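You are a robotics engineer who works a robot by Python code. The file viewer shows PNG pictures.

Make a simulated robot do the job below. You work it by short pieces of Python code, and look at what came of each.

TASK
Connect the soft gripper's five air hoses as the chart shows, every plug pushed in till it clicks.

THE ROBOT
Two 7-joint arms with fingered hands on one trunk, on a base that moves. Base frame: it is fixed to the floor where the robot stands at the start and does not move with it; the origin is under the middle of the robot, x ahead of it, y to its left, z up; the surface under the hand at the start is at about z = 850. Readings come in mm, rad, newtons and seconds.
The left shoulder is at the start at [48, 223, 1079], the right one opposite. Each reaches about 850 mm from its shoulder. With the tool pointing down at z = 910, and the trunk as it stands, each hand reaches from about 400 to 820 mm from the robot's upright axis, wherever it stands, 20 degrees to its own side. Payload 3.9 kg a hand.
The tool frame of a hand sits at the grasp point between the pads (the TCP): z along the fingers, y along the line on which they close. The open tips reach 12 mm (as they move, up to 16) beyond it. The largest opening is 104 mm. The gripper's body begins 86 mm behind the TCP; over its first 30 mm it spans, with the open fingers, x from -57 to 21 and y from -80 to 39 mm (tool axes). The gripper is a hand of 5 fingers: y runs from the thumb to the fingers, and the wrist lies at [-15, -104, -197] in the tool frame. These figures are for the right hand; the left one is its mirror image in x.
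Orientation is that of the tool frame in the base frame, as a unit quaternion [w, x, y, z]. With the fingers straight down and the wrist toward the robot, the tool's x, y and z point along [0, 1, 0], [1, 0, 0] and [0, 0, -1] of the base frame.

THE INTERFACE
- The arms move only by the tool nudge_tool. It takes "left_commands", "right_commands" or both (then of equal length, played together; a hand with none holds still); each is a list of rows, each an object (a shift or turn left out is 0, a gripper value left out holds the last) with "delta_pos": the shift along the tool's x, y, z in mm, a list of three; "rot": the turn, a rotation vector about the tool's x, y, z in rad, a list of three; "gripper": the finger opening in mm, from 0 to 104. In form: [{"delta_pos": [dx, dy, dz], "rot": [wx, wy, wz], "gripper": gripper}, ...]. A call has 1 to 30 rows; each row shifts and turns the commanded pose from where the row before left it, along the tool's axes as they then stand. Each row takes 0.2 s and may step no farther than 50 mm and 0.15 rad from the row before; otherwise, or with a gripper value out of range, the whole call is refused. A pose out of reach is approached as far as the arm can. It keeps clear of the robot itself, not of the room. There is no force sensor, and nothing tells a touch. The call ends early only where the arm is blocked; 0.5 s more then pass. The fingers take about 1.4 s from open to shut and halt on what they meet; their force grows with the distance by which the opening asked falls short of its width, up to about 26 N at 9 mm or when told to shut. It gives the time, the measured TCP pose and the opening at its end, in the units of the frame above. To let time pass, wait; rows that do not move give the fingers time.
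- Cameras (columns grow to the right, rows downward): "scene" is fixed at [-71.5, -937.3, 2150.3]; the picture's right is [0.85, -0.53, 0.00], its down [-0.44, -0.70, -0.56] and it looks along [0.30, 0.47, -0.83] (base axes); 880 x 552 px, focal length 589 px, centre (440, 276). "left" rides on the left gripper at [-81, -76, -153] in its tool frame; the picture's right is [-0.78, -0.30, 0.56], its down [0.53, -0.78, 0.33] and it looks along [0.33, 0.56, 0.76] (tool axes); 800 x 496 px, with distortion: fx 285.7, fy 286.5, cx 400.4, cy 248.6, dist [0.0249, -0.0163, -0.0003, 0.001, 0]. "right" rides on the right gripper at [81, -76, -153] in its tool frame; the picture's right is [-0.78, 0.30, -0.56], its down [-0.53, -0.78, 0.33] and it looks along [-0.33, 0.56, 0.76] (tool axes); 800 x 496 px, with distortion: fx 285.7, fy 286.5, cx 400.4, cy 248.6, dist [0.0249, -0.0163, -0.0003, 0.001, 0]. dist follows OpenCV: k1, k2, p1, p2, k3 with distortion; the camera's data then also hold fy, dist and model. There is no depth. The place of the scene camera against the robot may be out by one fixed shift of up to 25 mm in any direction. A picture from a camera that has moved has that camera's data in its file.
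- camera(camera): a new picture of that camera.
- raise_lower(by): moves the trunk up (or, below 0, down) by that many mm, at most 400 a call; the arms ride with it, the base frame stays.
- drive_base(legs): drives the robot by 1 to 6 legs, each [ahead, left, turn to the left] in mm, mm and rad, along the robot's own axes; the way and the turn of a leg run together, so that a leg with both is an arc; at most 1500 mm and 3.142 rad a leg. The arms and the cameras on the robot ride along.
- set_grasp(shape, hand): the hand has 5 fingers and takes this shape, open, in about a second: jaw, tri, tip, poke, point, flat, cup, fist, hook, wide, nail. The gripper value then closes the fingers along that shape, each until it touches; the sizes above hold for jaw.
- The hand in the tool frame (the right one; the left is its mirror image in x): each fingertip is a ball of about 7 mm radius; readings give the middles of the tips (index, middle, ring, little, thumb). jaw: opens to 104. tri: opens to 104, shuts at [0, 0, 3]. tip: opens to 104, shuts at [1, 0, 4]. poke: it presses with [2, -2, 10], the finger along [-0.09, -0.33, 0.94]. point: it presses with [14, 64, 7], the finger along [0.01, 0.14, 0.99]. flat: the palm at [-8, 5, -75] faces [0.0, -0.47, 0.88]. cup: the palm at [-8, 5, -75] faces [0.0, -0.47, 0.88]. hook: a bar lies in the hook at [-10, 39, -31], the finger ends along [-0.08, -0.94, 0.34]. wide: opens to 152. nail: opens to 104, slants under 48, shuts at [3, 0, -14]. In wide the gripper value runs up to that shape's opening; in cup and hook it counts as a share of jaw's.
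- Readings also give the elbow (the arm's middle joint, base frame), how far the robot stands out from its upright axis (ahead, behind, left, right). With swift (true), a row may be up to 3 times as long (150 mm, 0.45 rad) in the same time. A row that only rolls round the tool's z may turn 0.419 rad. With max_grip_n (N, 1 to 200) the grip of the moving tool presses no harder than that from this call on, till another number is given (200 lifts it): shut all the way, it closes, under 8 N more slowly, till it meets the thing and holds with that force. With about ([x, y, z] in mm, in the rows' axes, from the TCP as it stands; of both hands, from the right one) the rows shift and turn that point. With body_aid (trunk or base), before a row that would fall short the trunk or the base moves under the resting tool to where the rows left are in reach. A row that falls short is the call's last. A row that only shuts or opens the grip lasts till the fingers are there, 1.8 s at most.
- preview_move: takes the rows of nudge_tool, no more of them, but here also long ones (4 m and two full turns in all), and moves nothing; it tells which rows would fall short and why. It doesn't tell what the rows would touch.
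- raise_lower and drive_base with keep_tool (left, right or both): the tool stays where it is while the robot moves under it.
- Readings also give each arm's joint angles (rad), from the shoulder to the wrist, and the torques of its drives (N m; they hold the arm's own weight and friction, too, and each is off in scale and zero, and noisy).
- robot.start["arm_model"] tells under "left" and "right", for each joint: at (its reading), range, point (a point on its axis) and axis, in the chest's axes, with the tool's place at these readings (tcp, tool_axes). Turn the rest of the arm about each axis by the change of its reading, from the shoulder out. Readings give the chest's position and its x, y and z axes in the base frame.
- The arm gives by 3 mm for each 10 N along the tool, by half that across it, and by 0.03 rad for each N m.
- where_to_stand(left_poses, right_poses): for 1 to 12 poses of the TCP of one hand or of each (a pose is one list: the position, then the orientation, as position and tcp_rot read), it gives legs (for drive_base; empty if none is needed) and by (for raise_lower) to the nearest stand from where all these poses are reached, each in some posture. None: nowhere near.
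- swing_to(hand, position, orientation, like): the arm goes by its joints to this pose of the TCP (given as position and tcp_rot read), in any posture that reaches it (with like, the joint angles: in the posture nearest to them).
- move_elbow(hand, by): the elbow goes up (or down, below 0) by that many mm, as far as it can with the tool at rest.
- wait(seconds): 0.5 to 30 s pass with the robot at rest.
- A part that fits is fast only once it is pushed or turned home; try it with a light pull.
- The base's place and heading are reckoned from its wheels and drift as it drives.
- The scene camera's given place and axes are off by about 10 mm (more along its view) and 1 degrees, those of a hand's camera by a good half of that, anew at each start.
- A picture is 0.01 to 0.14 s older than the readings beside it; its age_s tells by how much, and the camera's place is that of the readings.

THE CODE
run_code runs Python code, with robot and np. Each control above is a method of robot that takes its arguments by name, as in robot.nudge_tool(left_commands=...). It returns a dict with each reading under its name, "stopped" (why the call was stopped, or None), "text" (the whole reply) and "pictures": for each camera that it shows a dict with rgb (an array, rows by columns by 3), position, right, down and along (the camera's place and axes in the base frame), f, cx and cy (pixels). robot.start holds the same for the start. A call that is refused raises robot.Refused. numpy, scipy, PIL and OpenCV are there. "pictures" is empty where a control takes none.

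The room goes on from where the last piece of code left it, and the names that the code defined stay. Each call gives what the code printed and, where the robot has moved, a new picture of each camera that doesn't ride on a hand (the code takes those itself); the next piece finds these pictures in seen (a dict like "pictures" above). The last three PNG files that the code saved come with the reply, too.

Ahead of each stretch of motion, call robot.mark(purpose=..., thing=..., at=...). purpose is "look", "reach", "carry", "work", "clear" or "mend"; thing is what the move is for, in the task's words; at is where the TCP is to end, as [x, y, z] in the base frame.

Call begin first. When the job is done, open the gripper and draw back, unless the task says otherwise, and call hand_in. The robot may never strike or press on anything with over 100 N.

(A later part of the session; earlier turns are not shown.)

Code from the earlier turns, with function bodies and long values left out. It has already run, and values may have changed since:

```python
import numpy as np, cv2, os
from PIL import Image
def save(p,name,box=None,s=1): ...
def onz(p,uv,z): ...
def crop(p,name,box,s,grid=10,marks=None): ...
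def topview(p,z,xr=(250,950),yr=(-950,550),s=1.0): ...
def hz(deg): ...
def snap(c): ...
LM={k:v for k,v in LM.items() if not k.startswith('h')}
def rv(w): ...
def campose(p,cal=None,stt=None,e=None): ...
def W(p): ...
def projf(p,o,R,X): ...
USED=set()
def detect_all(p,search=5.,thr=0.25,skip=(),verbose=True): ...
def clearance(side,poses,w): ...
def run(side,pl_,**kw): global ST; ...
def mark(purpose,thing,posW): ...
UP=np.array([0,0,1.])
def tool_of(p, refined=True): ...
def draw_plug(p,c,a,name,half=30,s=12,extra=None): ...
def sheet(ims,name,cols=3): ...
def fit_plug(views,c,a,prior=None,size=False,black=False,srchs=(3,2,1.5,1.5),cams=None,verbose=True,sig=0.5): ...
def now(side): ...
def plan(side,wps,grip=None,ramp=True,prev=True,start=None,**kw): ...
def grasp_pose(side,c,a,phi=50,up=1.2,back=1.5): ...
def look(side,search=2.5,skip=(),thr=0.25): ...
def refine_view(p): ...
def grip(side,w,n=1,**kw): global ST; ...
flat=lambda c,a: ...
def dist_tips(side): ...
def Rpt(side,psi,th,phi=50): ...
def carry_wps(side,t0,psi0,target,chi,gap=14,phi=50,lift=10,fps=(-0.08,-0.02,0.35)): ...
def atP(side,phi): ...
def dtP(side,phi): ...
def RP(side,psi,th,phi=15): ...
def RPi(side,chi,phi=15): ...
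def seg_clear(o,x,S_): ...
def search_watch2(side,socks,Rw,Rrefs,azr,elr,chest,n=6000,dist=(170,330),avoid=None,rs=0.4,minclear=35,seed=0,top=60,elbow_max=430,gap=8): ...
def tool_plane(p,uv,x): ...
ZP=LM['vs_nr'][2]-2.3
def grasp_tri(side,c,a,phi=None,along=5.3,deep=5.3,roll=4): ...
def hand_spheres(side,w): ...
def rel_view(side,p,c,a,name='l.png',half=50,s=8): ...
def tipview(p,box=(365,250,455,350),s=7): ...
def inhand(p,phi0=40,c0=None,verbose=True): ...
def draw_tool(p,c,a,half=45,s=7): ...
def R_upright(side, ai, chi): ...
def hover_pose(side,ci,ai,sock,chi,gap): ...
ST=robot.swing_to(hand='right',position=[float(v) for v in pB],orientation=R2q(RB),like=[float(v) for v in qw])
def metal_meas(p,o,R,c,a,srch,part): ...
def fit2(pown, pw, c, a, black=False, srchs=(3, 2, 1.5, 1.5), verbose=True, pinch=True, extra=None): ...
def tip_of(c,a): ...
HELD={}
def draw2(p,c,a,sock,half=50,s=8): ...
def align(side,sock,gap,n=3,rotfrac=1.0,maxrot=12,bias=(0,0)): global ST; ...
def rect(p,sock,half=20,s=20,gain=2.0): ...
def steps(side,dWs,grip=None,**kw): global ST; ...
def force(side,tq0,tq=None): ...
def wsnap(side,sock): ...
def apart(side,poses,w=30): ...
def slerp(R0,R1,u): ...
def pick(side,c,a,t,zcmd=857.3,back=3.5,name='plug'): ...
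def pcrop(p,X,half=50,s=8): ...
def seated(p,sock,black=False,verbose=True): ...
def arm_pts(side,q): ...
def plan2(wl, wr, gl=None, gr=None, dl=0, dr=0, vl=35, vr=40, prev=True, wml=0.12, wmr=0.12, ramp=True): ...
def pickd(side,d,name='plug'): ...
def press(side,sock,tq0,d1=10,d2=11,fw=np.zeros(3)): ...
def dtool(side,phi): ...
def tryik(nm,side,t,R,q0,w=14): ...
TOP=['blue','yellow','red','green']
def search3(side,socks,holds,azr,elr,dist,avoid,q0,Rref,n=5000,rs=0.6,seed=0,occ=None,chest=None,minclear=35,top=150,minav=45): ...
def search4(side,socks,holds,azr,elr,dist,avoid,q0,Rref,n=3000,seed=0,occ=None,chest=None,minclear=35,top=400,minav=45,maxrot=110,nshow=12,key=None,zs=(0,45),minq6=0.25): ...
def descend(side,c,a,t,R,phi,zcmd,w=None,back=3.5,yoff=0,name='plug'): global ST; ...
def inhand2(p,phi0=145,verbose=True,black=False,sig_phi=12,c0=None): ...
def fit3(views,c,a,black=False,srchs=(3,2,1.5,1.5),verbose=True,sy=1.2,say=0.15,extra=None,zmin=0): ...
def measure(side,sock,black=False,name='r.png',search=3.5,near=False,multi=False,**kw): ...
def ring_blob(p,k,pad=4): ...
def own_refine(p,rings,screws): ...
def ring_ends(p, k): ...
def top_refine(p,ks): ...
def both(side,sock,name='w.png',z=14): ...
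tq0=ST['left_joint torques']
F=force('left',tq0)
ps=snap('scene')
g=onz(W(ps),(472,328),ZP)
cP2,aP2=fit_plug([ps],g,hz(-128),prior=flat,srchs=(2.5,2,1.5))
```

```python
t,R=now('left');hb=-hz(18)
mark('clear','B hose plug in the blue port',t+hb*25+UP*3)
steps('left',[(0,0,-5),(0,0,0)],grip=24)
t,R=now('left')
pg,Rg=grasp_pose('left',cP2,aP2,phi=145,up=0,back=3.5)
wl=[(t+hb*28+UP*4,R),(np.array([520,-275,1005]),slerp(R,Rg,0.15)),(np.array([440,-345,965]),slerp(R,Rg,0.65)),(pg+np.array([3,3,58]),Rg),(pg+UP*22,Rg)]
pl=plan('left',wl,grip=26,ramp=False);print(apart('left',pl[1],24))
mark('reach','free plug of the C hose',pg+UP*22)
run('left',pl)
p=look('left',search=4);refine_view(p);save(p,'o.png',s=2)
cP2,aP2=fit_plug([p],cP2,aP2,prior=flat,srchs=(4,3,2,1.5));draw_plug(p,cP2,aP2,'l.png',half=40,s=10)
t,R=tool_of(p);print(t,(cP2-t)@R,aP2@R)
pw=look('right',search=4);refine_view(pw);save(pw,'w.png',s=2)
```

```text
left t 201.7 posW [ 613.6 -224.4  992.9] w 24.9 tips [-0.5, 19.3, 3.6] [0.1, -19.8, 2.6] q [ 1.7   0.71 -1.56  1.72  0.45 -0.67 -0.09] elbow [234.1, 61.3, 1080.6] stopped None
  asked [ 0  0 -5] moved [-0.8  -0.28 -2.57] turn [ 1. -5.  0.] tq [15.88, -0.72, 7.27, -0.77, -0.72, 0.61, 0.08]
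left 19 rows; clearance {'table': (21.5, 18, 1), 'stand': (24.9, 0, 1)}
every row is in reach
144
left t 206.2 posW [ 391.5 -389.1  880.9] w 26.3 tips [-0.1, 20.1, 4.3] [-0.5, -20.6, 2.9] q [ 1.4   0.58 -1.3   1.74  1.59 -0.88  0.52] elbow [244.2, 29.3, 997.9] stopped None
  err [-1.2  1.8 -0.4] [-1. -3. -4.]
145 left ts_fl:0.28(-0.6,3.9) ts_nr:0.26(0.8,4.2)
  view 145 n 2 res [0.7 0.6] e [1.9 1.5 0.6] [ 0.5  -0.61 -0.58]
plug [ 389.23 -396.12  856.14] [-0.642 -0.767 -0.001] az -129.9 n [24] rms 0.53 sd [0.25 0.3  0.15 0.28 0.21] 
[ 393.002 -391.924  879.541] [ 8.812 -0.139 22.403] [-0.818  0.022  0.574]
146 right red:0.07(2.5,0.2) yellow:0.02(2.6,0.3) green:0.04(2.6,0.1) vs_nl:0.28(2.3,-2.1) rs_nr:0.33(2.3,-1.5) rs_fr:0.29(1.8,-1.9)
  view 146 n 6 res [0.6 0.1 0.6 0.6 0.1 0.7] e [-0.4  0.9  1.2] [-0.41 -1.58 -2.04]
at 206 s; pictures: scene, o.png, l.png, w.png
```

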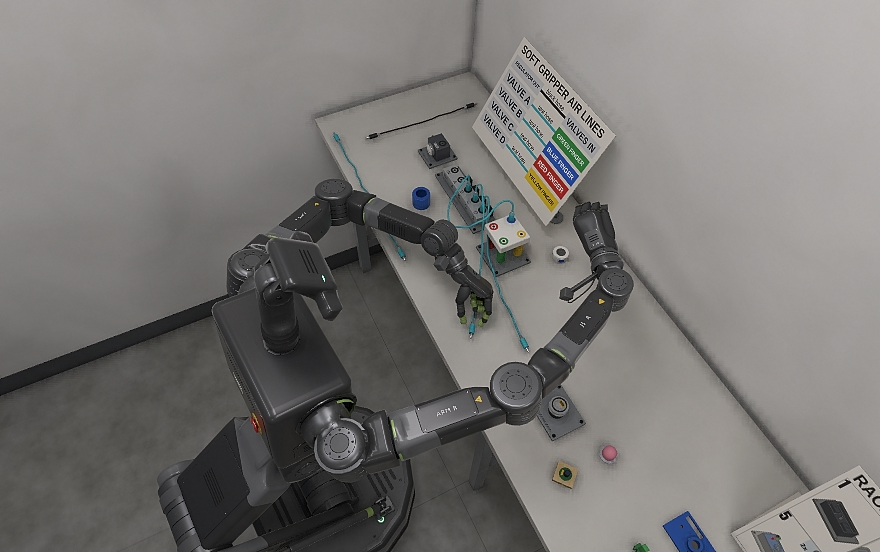

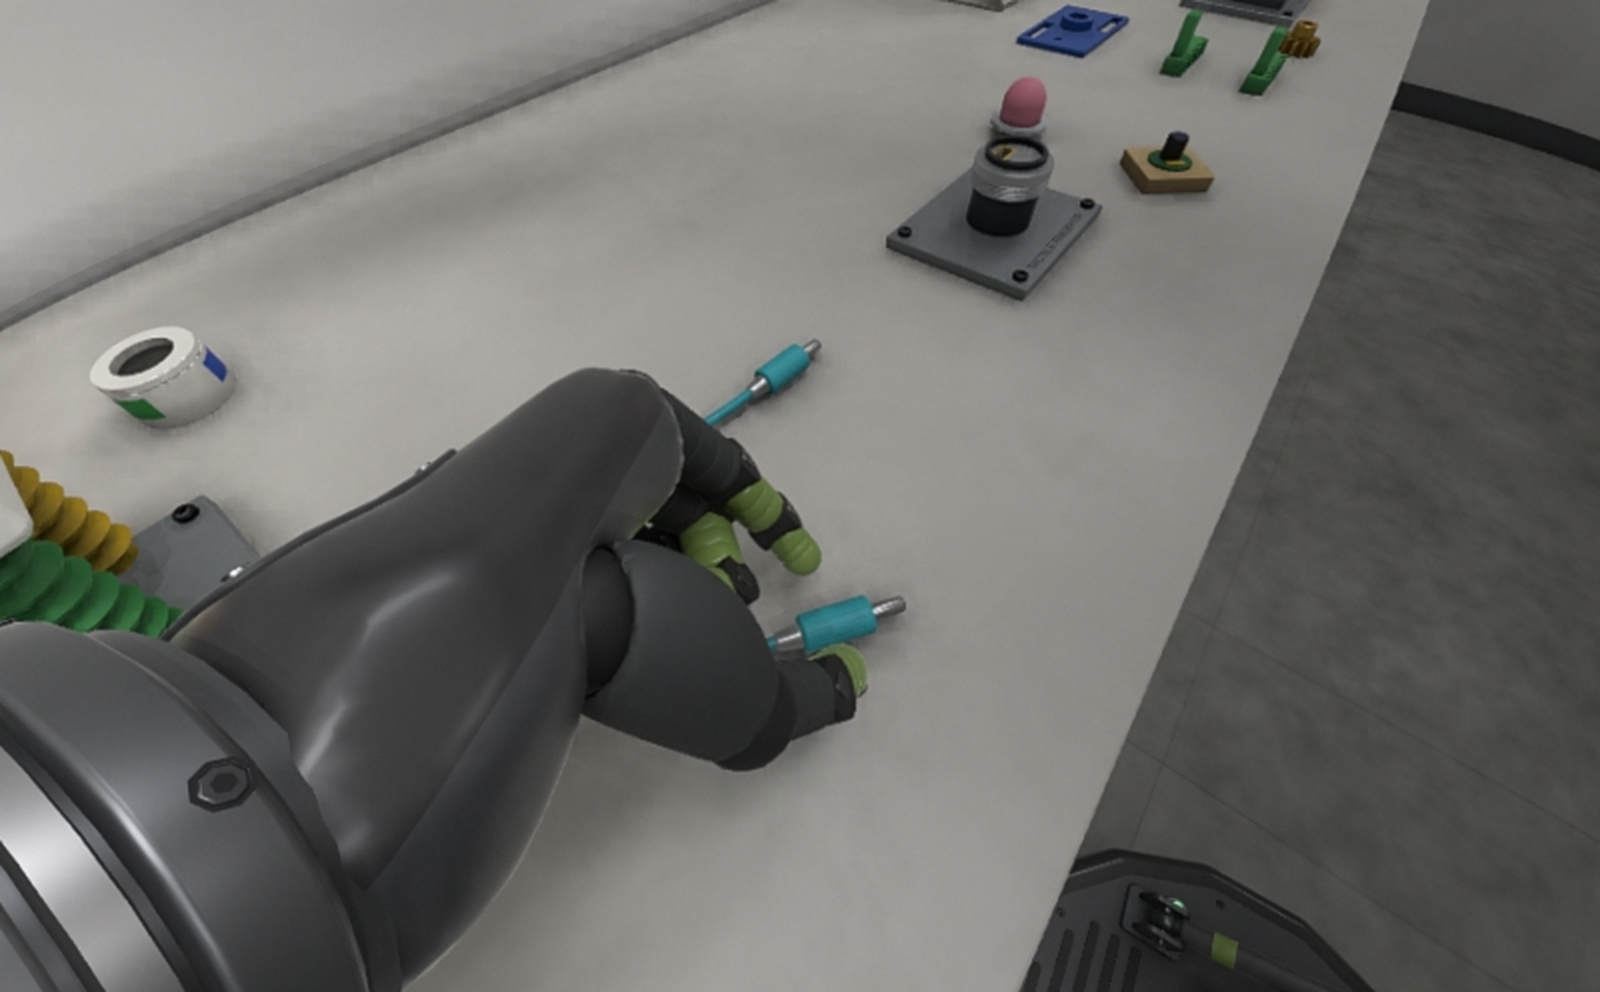

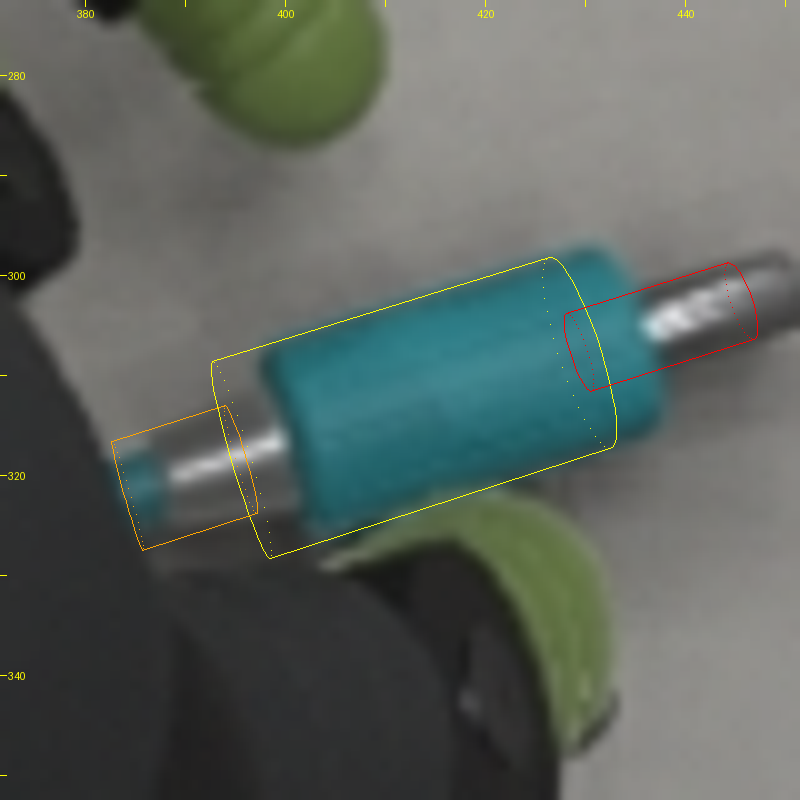

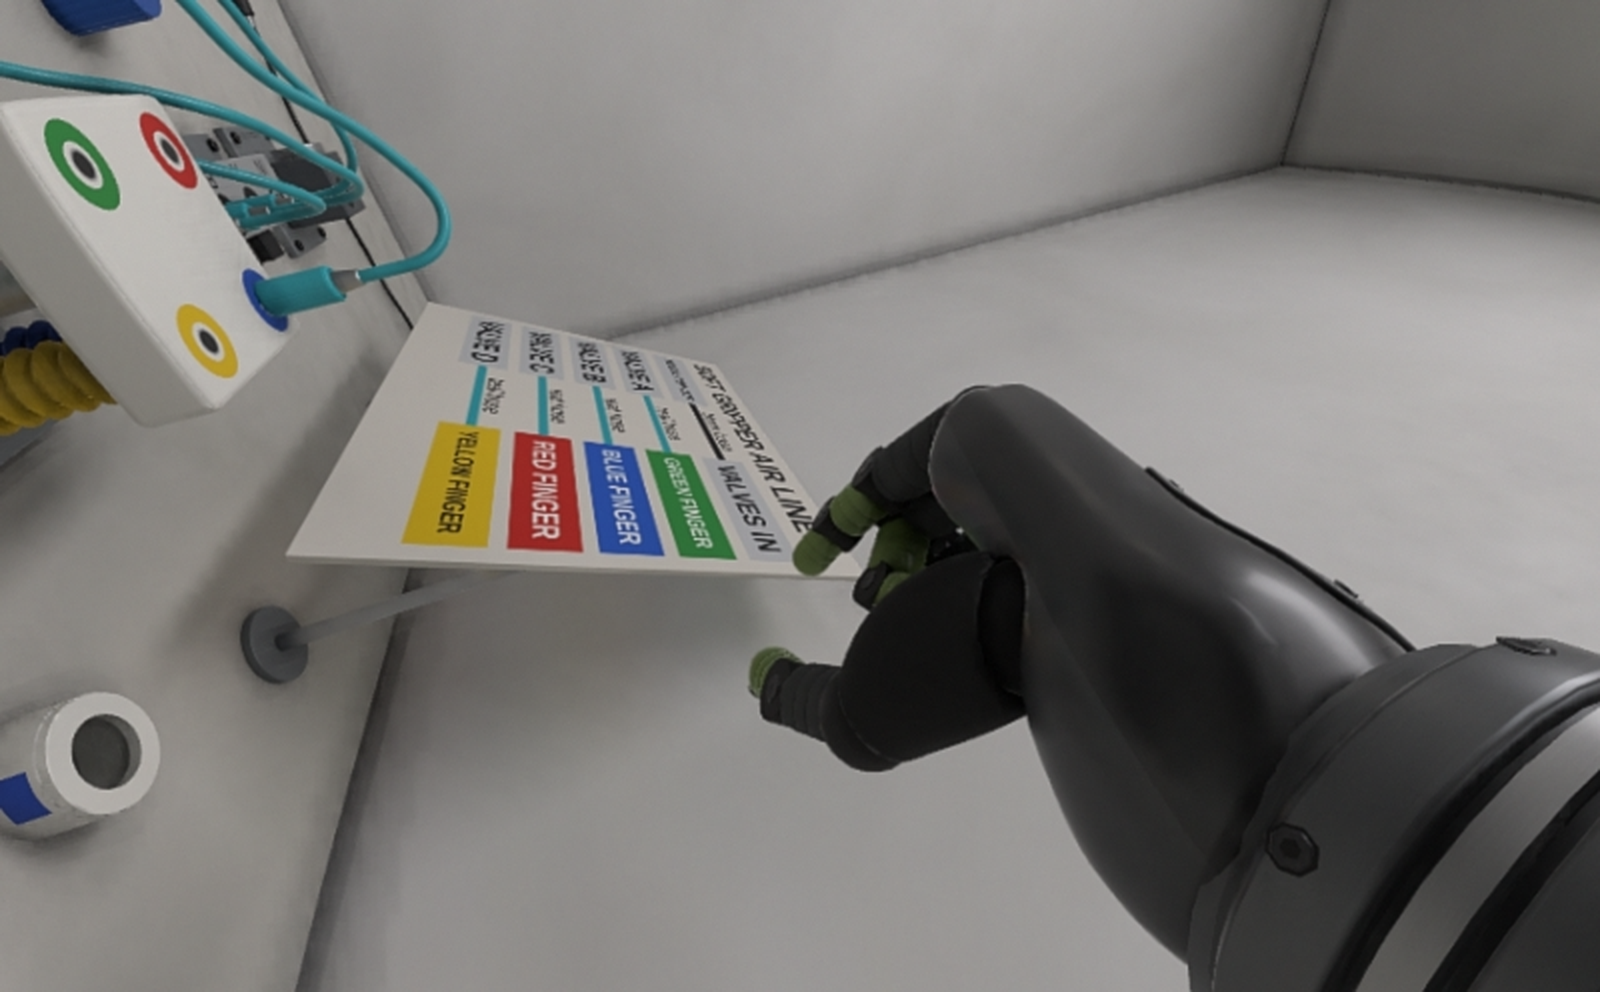

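```python
cP2,aP2=fit_plug([p],cP2+aP2*3.5,aP2,prior=flat,srchs=(3,2,1.5));print((cP2-t)@R)
descend('left',cP2,aP2,t,R,145,856.8,w=22,back=4,yoff=-0.3,name='free plug of the C hose')
p=snap('left');c,a=fit_plug([p],cP2,aP2,prior=flat,srchs=(4,3,2,1.5));t,R=tool_of(p);print(t,(c-t)@R,a@R)
im0=draw_plug(p,c,a,None,half=40,s=10)
grip('left',0,n=6,max_grip_n=5);D=dist_tips('left');print('D',D)
if D>21.5:
    mark('carry','C hose plug to the red port',LM['red']+UP*42)
    steps('left',[(0,0,5),(0,0,7),(0,0,8),(0,0,10)]);print('D',dist_tips('left'))
p=snap('left');im1=crop(p,None,(375,265,455,345),10)
sheet([im0,im1],'l.png')
```

```text
plug [ 386.87 -398.94  856.1 ] [-0.644 -0.765 -0.001] az -130.1 n [42] rms 0.82 sd [0.11 0.13 0.16 0.23 0.21] 
[ 5.819 -0.057 24.545]
down [ -1.5  -2.8 -22.7]
left t 207.8 posW [ 391.5 -391.9  862.8] w 20.9 tips [0.6, 17.6, 3.9] [-1.0, -19.7, 3.6] q [ 1.36  0.58 -1.32  1.74  1.54 -0.85  0.54] elbow [240.7, 28.0, 991.2] stopped None
(array([-1.5,  2.7,  5.1]), 4.0)
plug [ 387.49 -398.32  856.13] [-0.656 -0.755 -0.003] az -131.0 n [45] rms 0.71 sd [0.09 0.12 0.15 0.22 0.21] 
[ 392.537 -393.385  860.736] [-3.091 -0.712  7.807] [-0.816 -0.02   0.578]
left t 209.5 posW [ 391.9 -392.1  862.7] w 6.0 tips [-0.6, 10.3, 4.0] [-2.5, -13.2, 3.6] q [ 1.36  0.58 -1.32  1.74  1.54 -0.85  0.54] elbow [240.7, 28.0, 991.2] stopped None
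D 23.6
left t 210.8 posW [ 391.6 -391.3  888.7] w 6.4 tips [-1.1, 11.0, 5.0] [-0.2, -12.6, 3.4] q [ 1.4   0.58 -1.29  1.76  1.56 -0.9   0.57] elbow [246.6, 28.0, 1003.5] stopped None
  asked [ 0  0 30] moved [-1.43  0.49 26.07] turn [ 2.  2. -1.] tq [15.75, -0.2, 7.07, 0.82, 0.2, 0.98, -0.08]
D 23.7
at 211 s; pictures: scene, l.png
```

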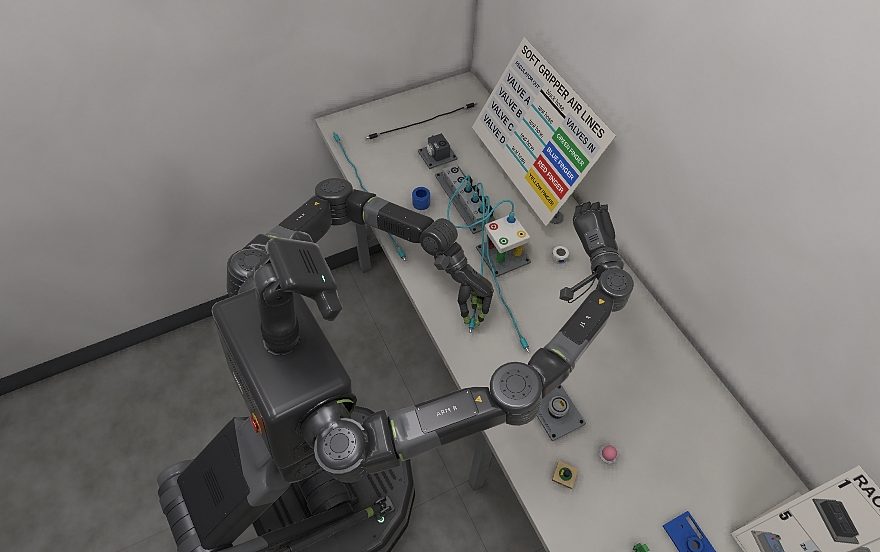

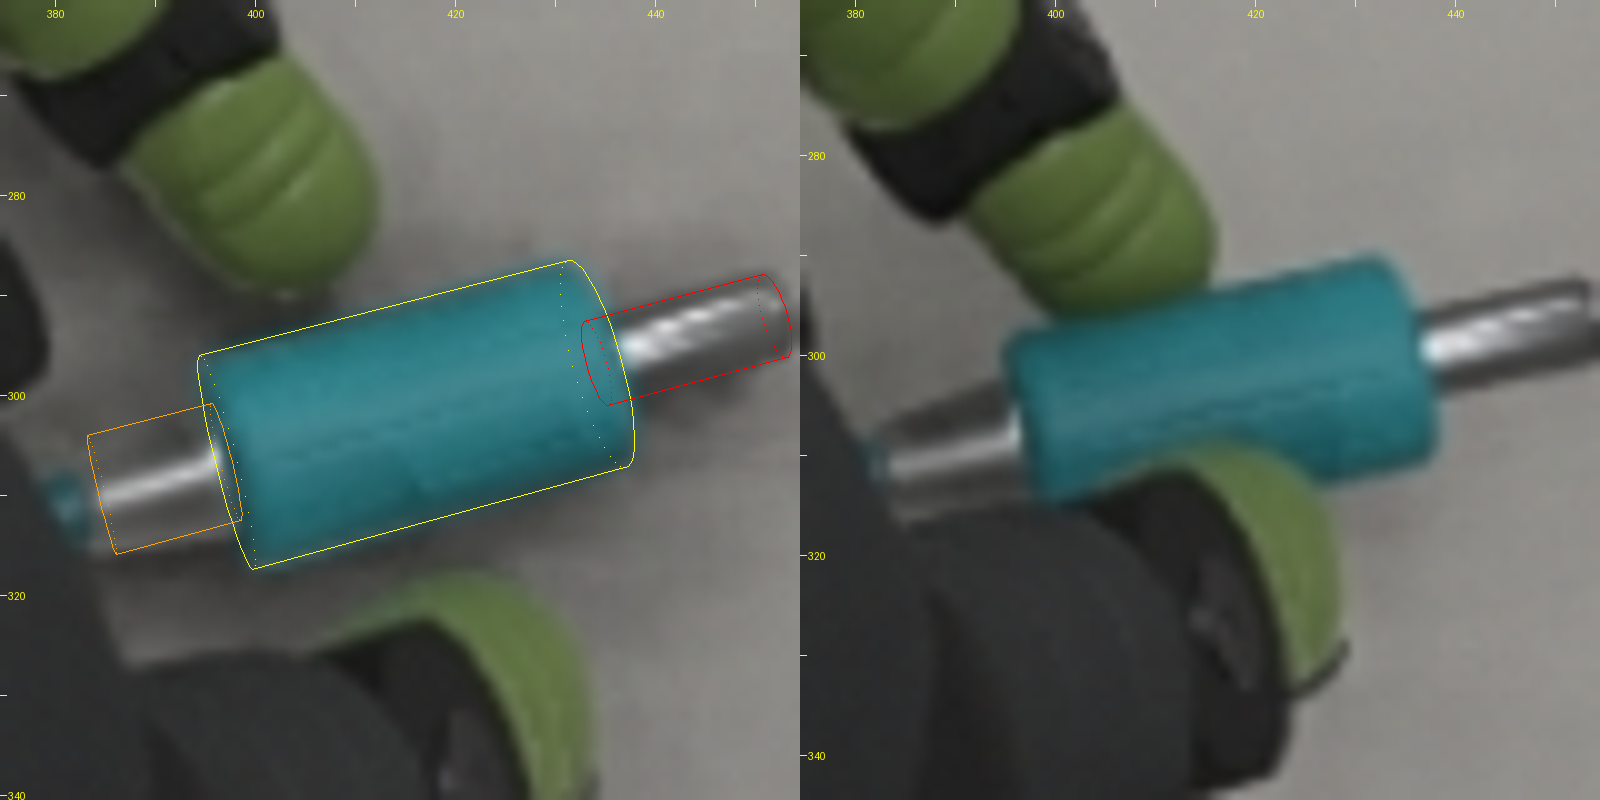

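```python
w1=[(np.array([398,-372,922.]),Rpt('left',-155,10,145)),(np.array([416,-330,968.]),Rpt('left',-178,35,145))]
w2=[(np.array([452,-272,1010.]),Rpt('left',-182,62,145)),(np.array([505,-232,1024.]),Rpt('left',-173,88,145)),(np.array([548,-224,1012.]),Rpt('left',-165,97,145))]
pl=plan('left',w1+w2,vmax=21,wmax=0.1);print(apart('left',pl[1],14))
k=11
run('left',(pl[0][:k],pl[1][:k]));D=dist_tips('left');print('D',D)
assert D>20
run('left',(pl[0][k:],pl[1][k:]),max_grip_n=8);print('D',dist_tips('left'))
def measureT(sock,name='r.png',multi=False,**kw):
    po=snap('left');pw=wsnap('right',sock);top_refine(po,[k for k in TOP if k not in USED and (k!=sock or multi)])
    t,R=tool_of(po);c0,a0=t+R@HELD['c'],R@HELD['a'];zmin=LM[sock][2]+0.5
    if multi:
        res=[];o,_=campose(po);v=(c0-o)/np.linalg.norm(c0-o);n=np.cross(v,a0)
        for dv in(-3,0,3):
            for ang in(-0.2,0,0.2):
                res.append((*fit3([po,pw],c0+v*dv,rv(n*ang)@a0,verbose=False,zmin=zmin),fit3.score))
        c0,a0,_=max(res,key=lambda r:r[2])
    c,a=fit3([po,pw],c0,a0,zmin=zmin,**kw)
    HELD['c'],HELD['a']=(c-t)@R,a@R;HELD['w']=(c,a);HELD['views']=(po,pw);HELD['tool']=(t,R)
    print('tip-sock',(tip_of(c,a)-LM[sock]).round(2),'tilt',np.degrees(np.arccos(-a[2])).round(1),'D',dist_tips('left'),list(po['obs']),list(pw['obs']))
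    ctr=LM[sock] if np.linalg.norm(c-LM[sock])<45 else c
    sheet([draw2(pw,c,a,ctr),draw2(po,c,a,ctr)],name);return c,a
HELD['c']=np.array([-3,-2.3,8.]);HELD['a']=np.array([-0.9,-0.05,0.43]);HELD['a']/=np.linalg.norm(HELD['a'])
c,a=measureT('red',multi=True)
po,pw=HELD['views'];save(po,'o.png',s=2);save(pw,'w.png',s=2)
```

```text
left 24 rows; clearance {'table': (30.2, 0, 1)}
every row is in reach
142
left t 213.4 posW [ 413.  -332.3  967.2] w 5.2 tips [-1.1, 11.0, 5.0] [-2.0, -12.9, 3.4] q [ 1.62  0.49 -1.18  1.57  1.8  -1.35 -0.43] elbow [269.5, 2.8, 1063.6] stopped None
  err [-1.3  1.3  2.5] [6. 5. 4.]
D 24.0
left t 216.5 posW [ 546.4 -220.9 1014.8] w 3.8 tips [-1.6, 9.8, 5.7] [-1.5, -13.8, 4.5] q [ 1.5   0.78 -1.17  1.94  0.73 -0.94 -0.44] elbow [211.4, 82.7, 1035.9] stopped None
  err [-1.6  3.1  2.8] [ 2. -5.  0.]
D 23.6
  view 150 n 5 res [0.1 0.2 0.7 0.7 0.9] e [-0.8  1.3  1.2] [-0.37 -1.7  -2.17]
  view 149 n 3 res [1.1 0.7 0.2] e [-1.2  1.4  1.3] [-0.21  1.5   0.27]
fit n [6, 15, 20, 20, 10] rms 1.09 axis [ 0.158  0.098 -0.983] in tool [-1.3 -2.8  8.9] phi 142.0 ay -0.051 along 2.1 out 3.1
tip-sock [-7.17  5.47 25.97] tilt 10.7 D 23.6 ['yellow', 'red', 'green'] ['yellow', 'green', 'vs_nl', 'rs_nl', 'rs_fr']
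at 217 s; pictures: scene, r.png, o.png, w.png
```

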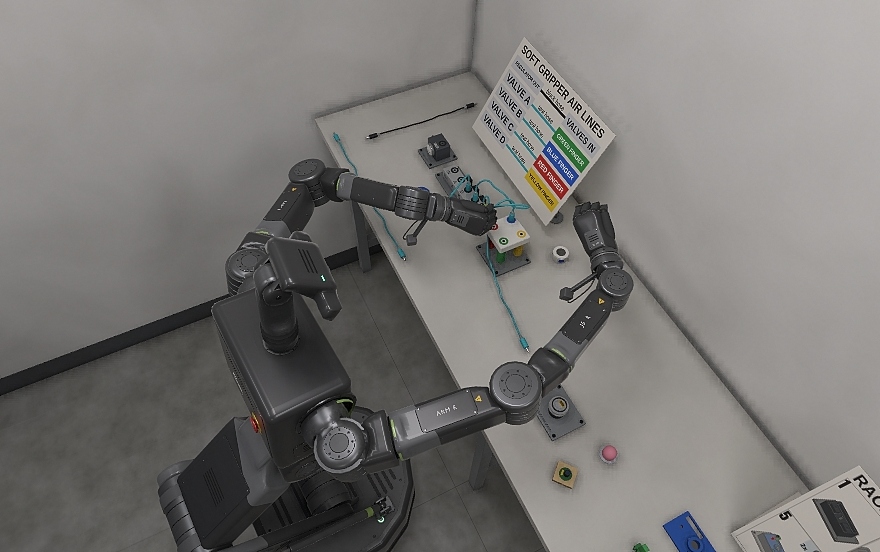

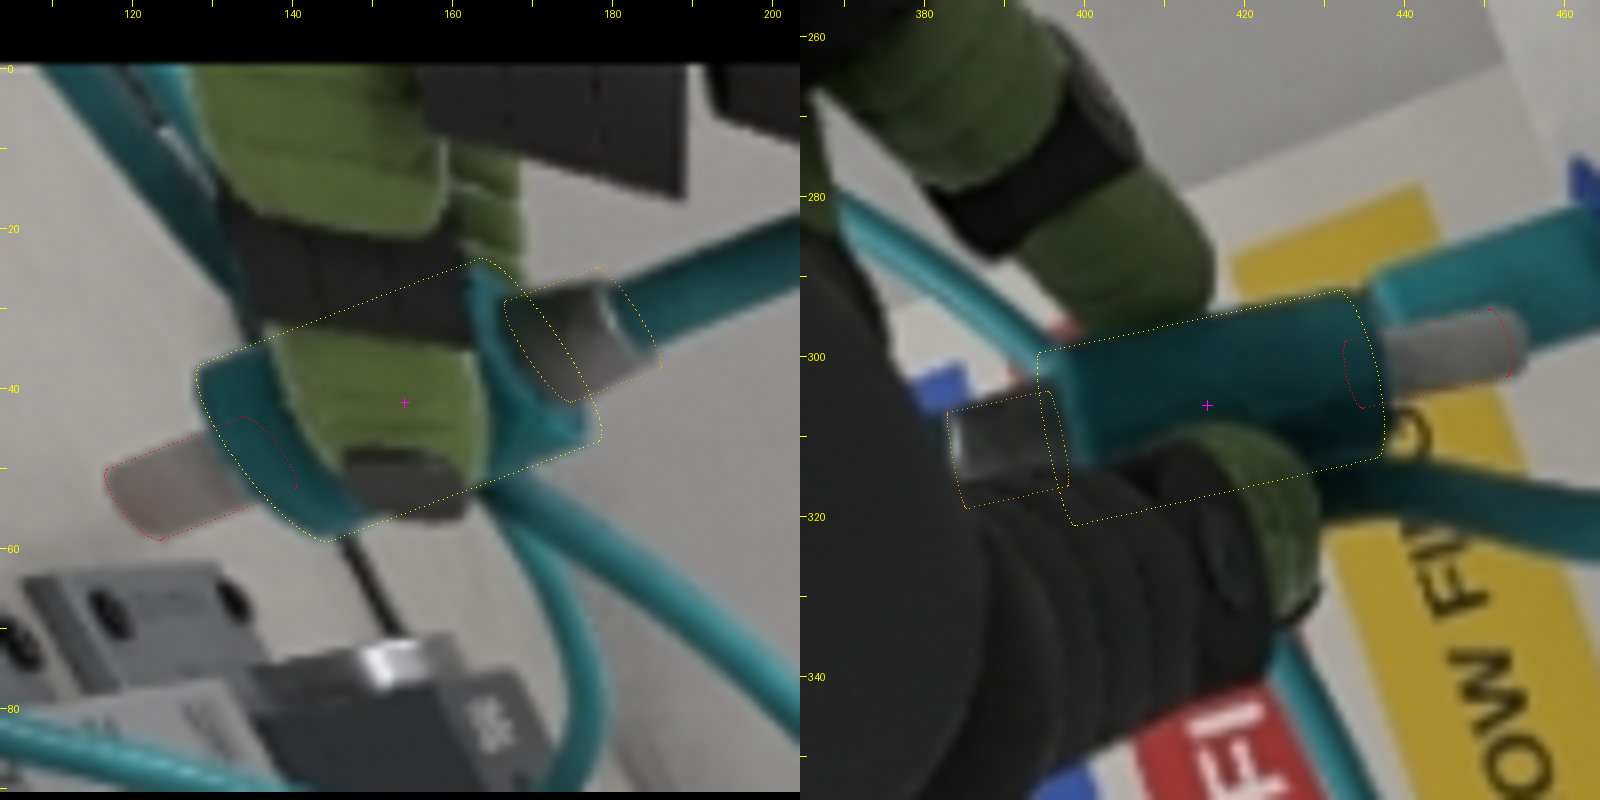

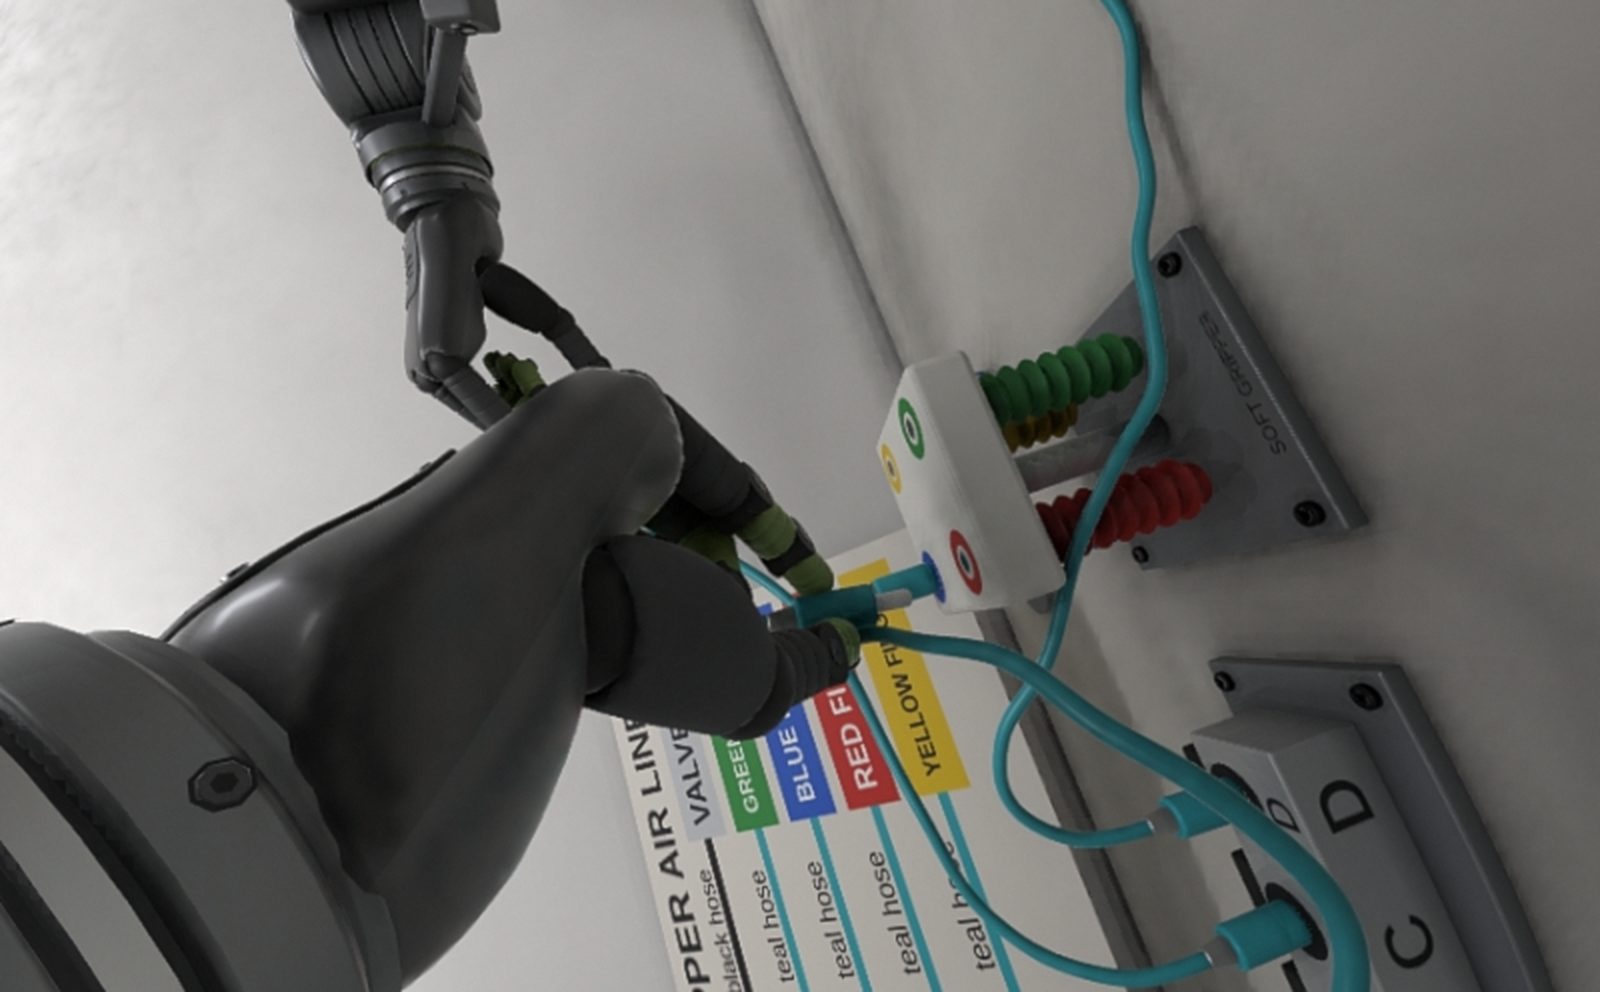

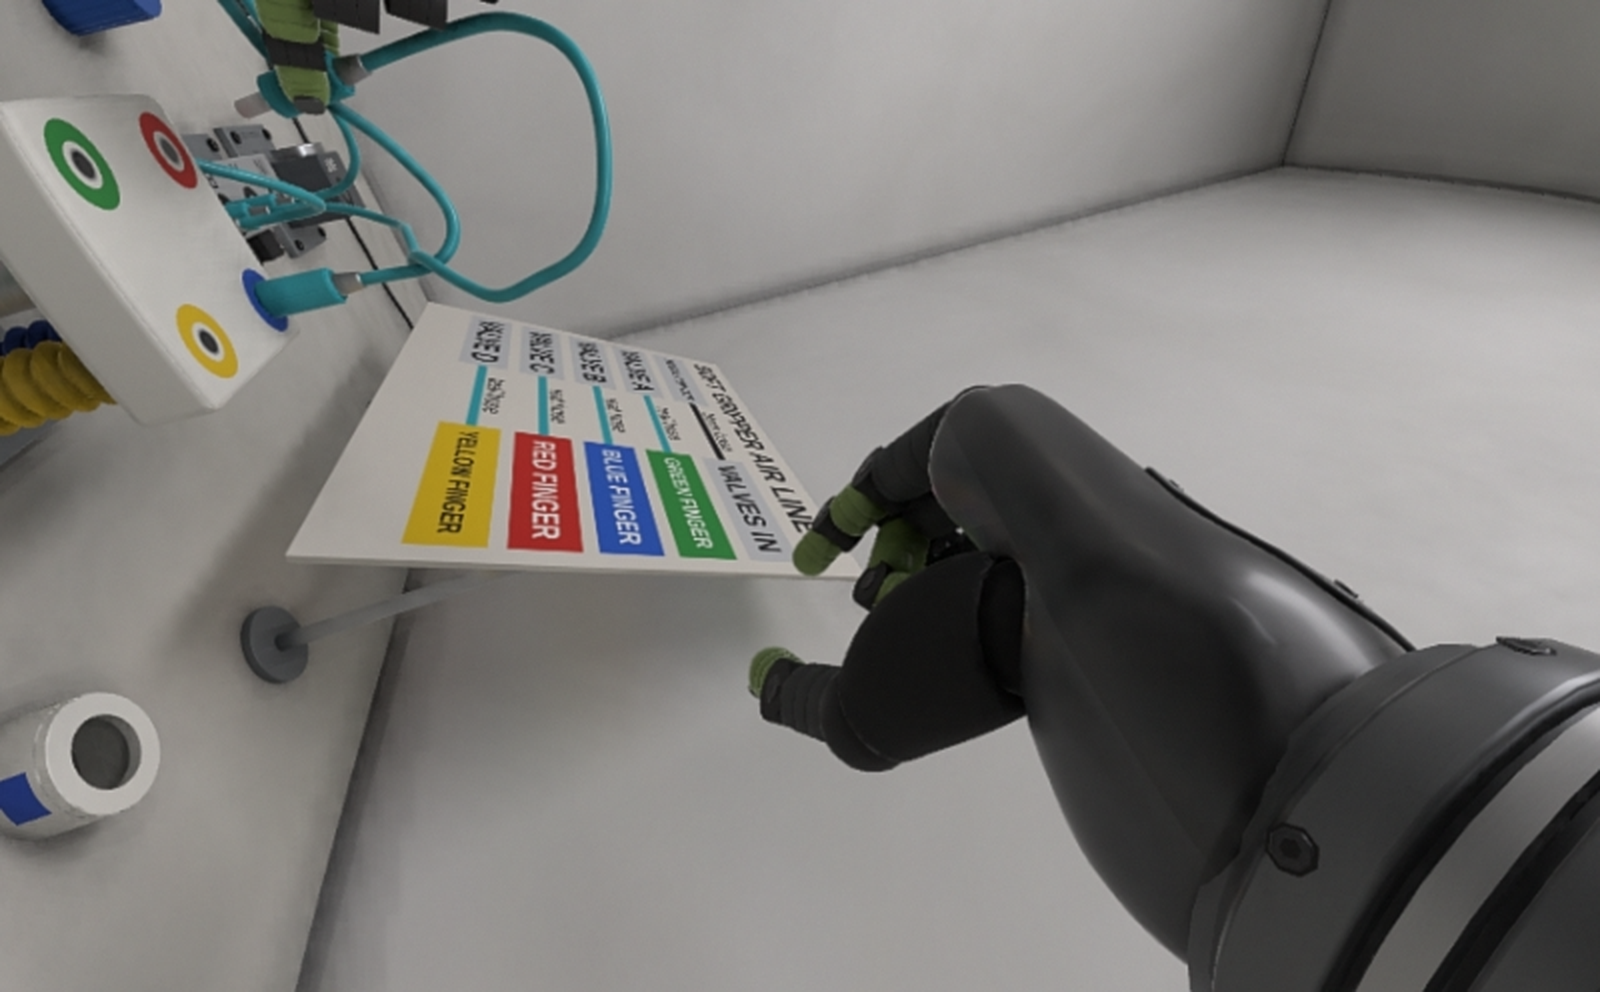

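```python
ps=snap('scene');detect_all(ps,4,verbose=False);refine_view(ps)
crop(ps,'l.png',(440,165,550,265),12)
```

```text
view 151 n 12 res [0.2 0.2 0.5 0.1 0.7 0.5 0.2 2.  0.5 1.  0.1 0.3] e [-0.2  0.2  0.2] [ 0.01 -0.03 -0.04]
at 217 s; pictures: l.png
```

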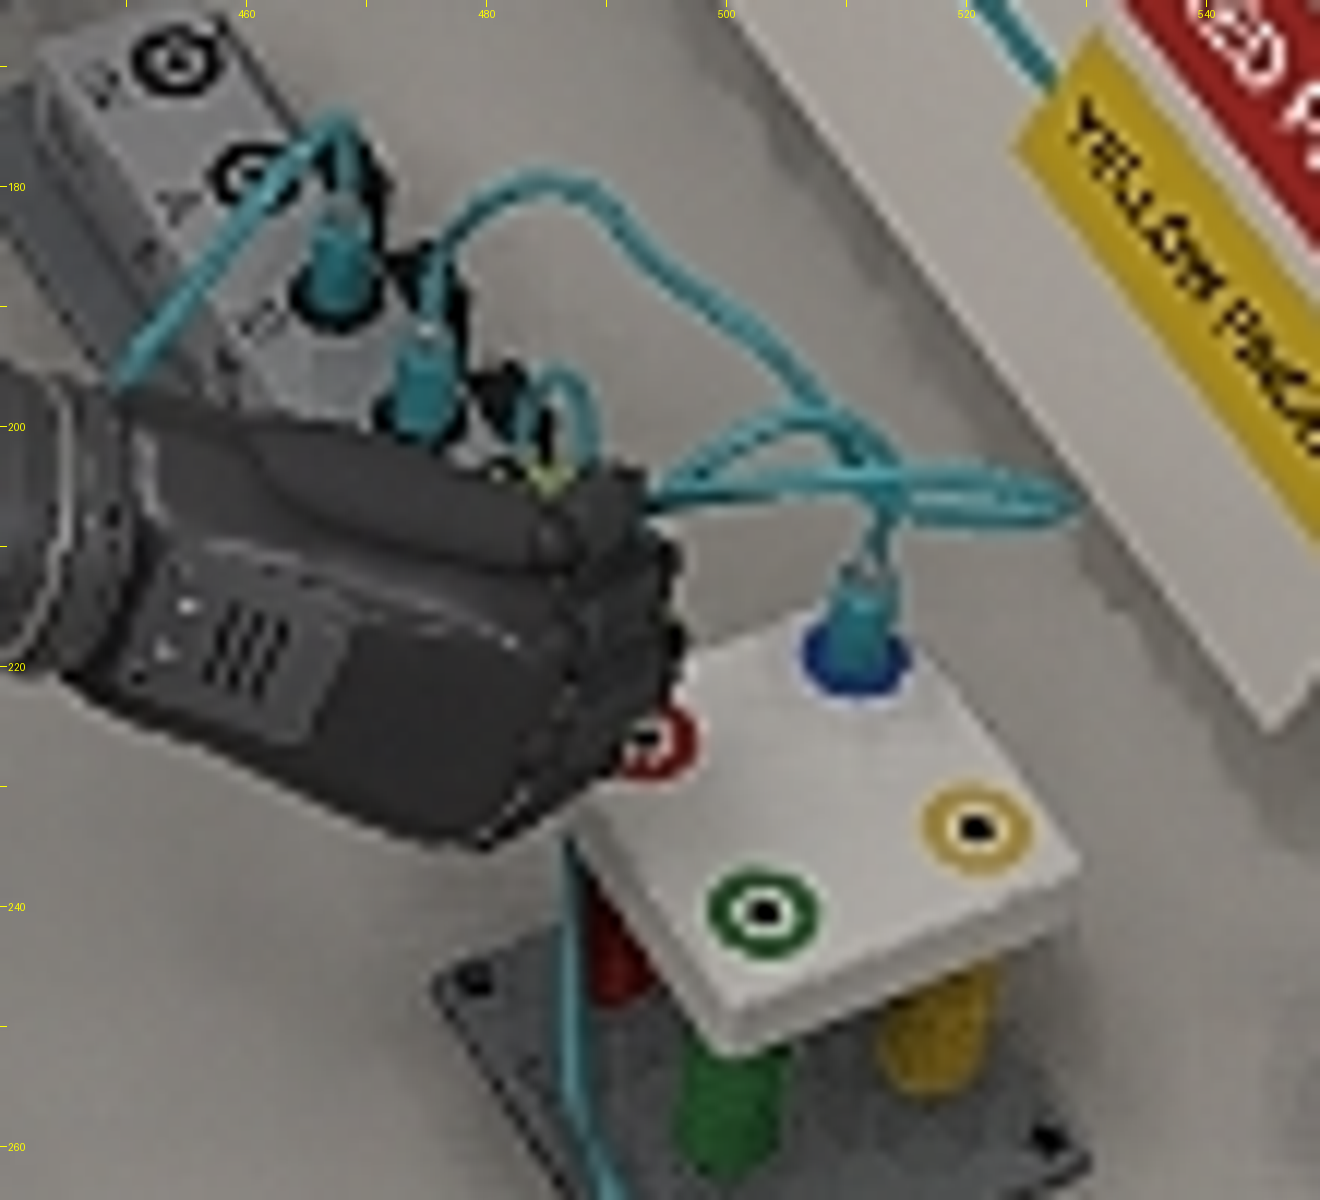

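```python
ph,Rh=hover_pose('left',HELD['c'],HELD['a'],'red',22,5.5)
print(clearance('left',[(ph-UP*14,Rh)],14))
t,R=HELD['tool']
pl=plan('left',[(t+(ph-t)*[0.7,0.7,0.35],slerp(R,Rh,0.7)),(ph,Rh)],vmax=10,wmax=0.06,start=(t,R))
run('left',pl)
c,a=measureT('red');tq0=ST['left_joint torques']
po,pw=HELD['views'];save(pw,'w.png',s=2);print(ring_ends(po,'red'),projf(po,*campose(po),LM['red'])[0])
```

```text
{'stand': (12.7, 0, 1)}
left 6 rows; clearance {'stand': (27.0, 5, 1)}
every row is in reach
left t 218.7 posW [ 559.  -224.4  996.2] w 3.3 tips [-1.6, 9.8, 5.7] [0.8, -12.9, 3.4] q [ 1.5   0.7  -1.15  1.83  0.78 -1.04 -0.32] elbow [228.3, 60.3, 1034.1] stopped None
  err [-0.5  1.3 -0.6] [-2.  6.  5.]
  view 153 n 3 res [0.1 0.2 1.2] e [-0.6  1.   1. ] [-0.35 -1.64 -2.14]
  view 152 n 2 res [0.9 0.8] e [-1.5  0.5 -0. ] [-0.57  1.71  0.47]
fit n [11, 6, 16, 15, 8] rms 1.12 axis [-0.004 -0.01  -1.   ] in tool [-1.2 -1.8  8.3] phi 142.1 ay -0.041 along 2.9 out 2.4
tip-sock [-0.43 -1.52  5.63] tilt 0.6 D 22.9 ['yellow', 'green'] ['yellow', 'green', 'rs_fr']
(array([458.862, 297.075]), np.float64(0.9558674973326851)) [[458.8   297.283]]
at 219 s; pictures: scene, r.png, w.png
```

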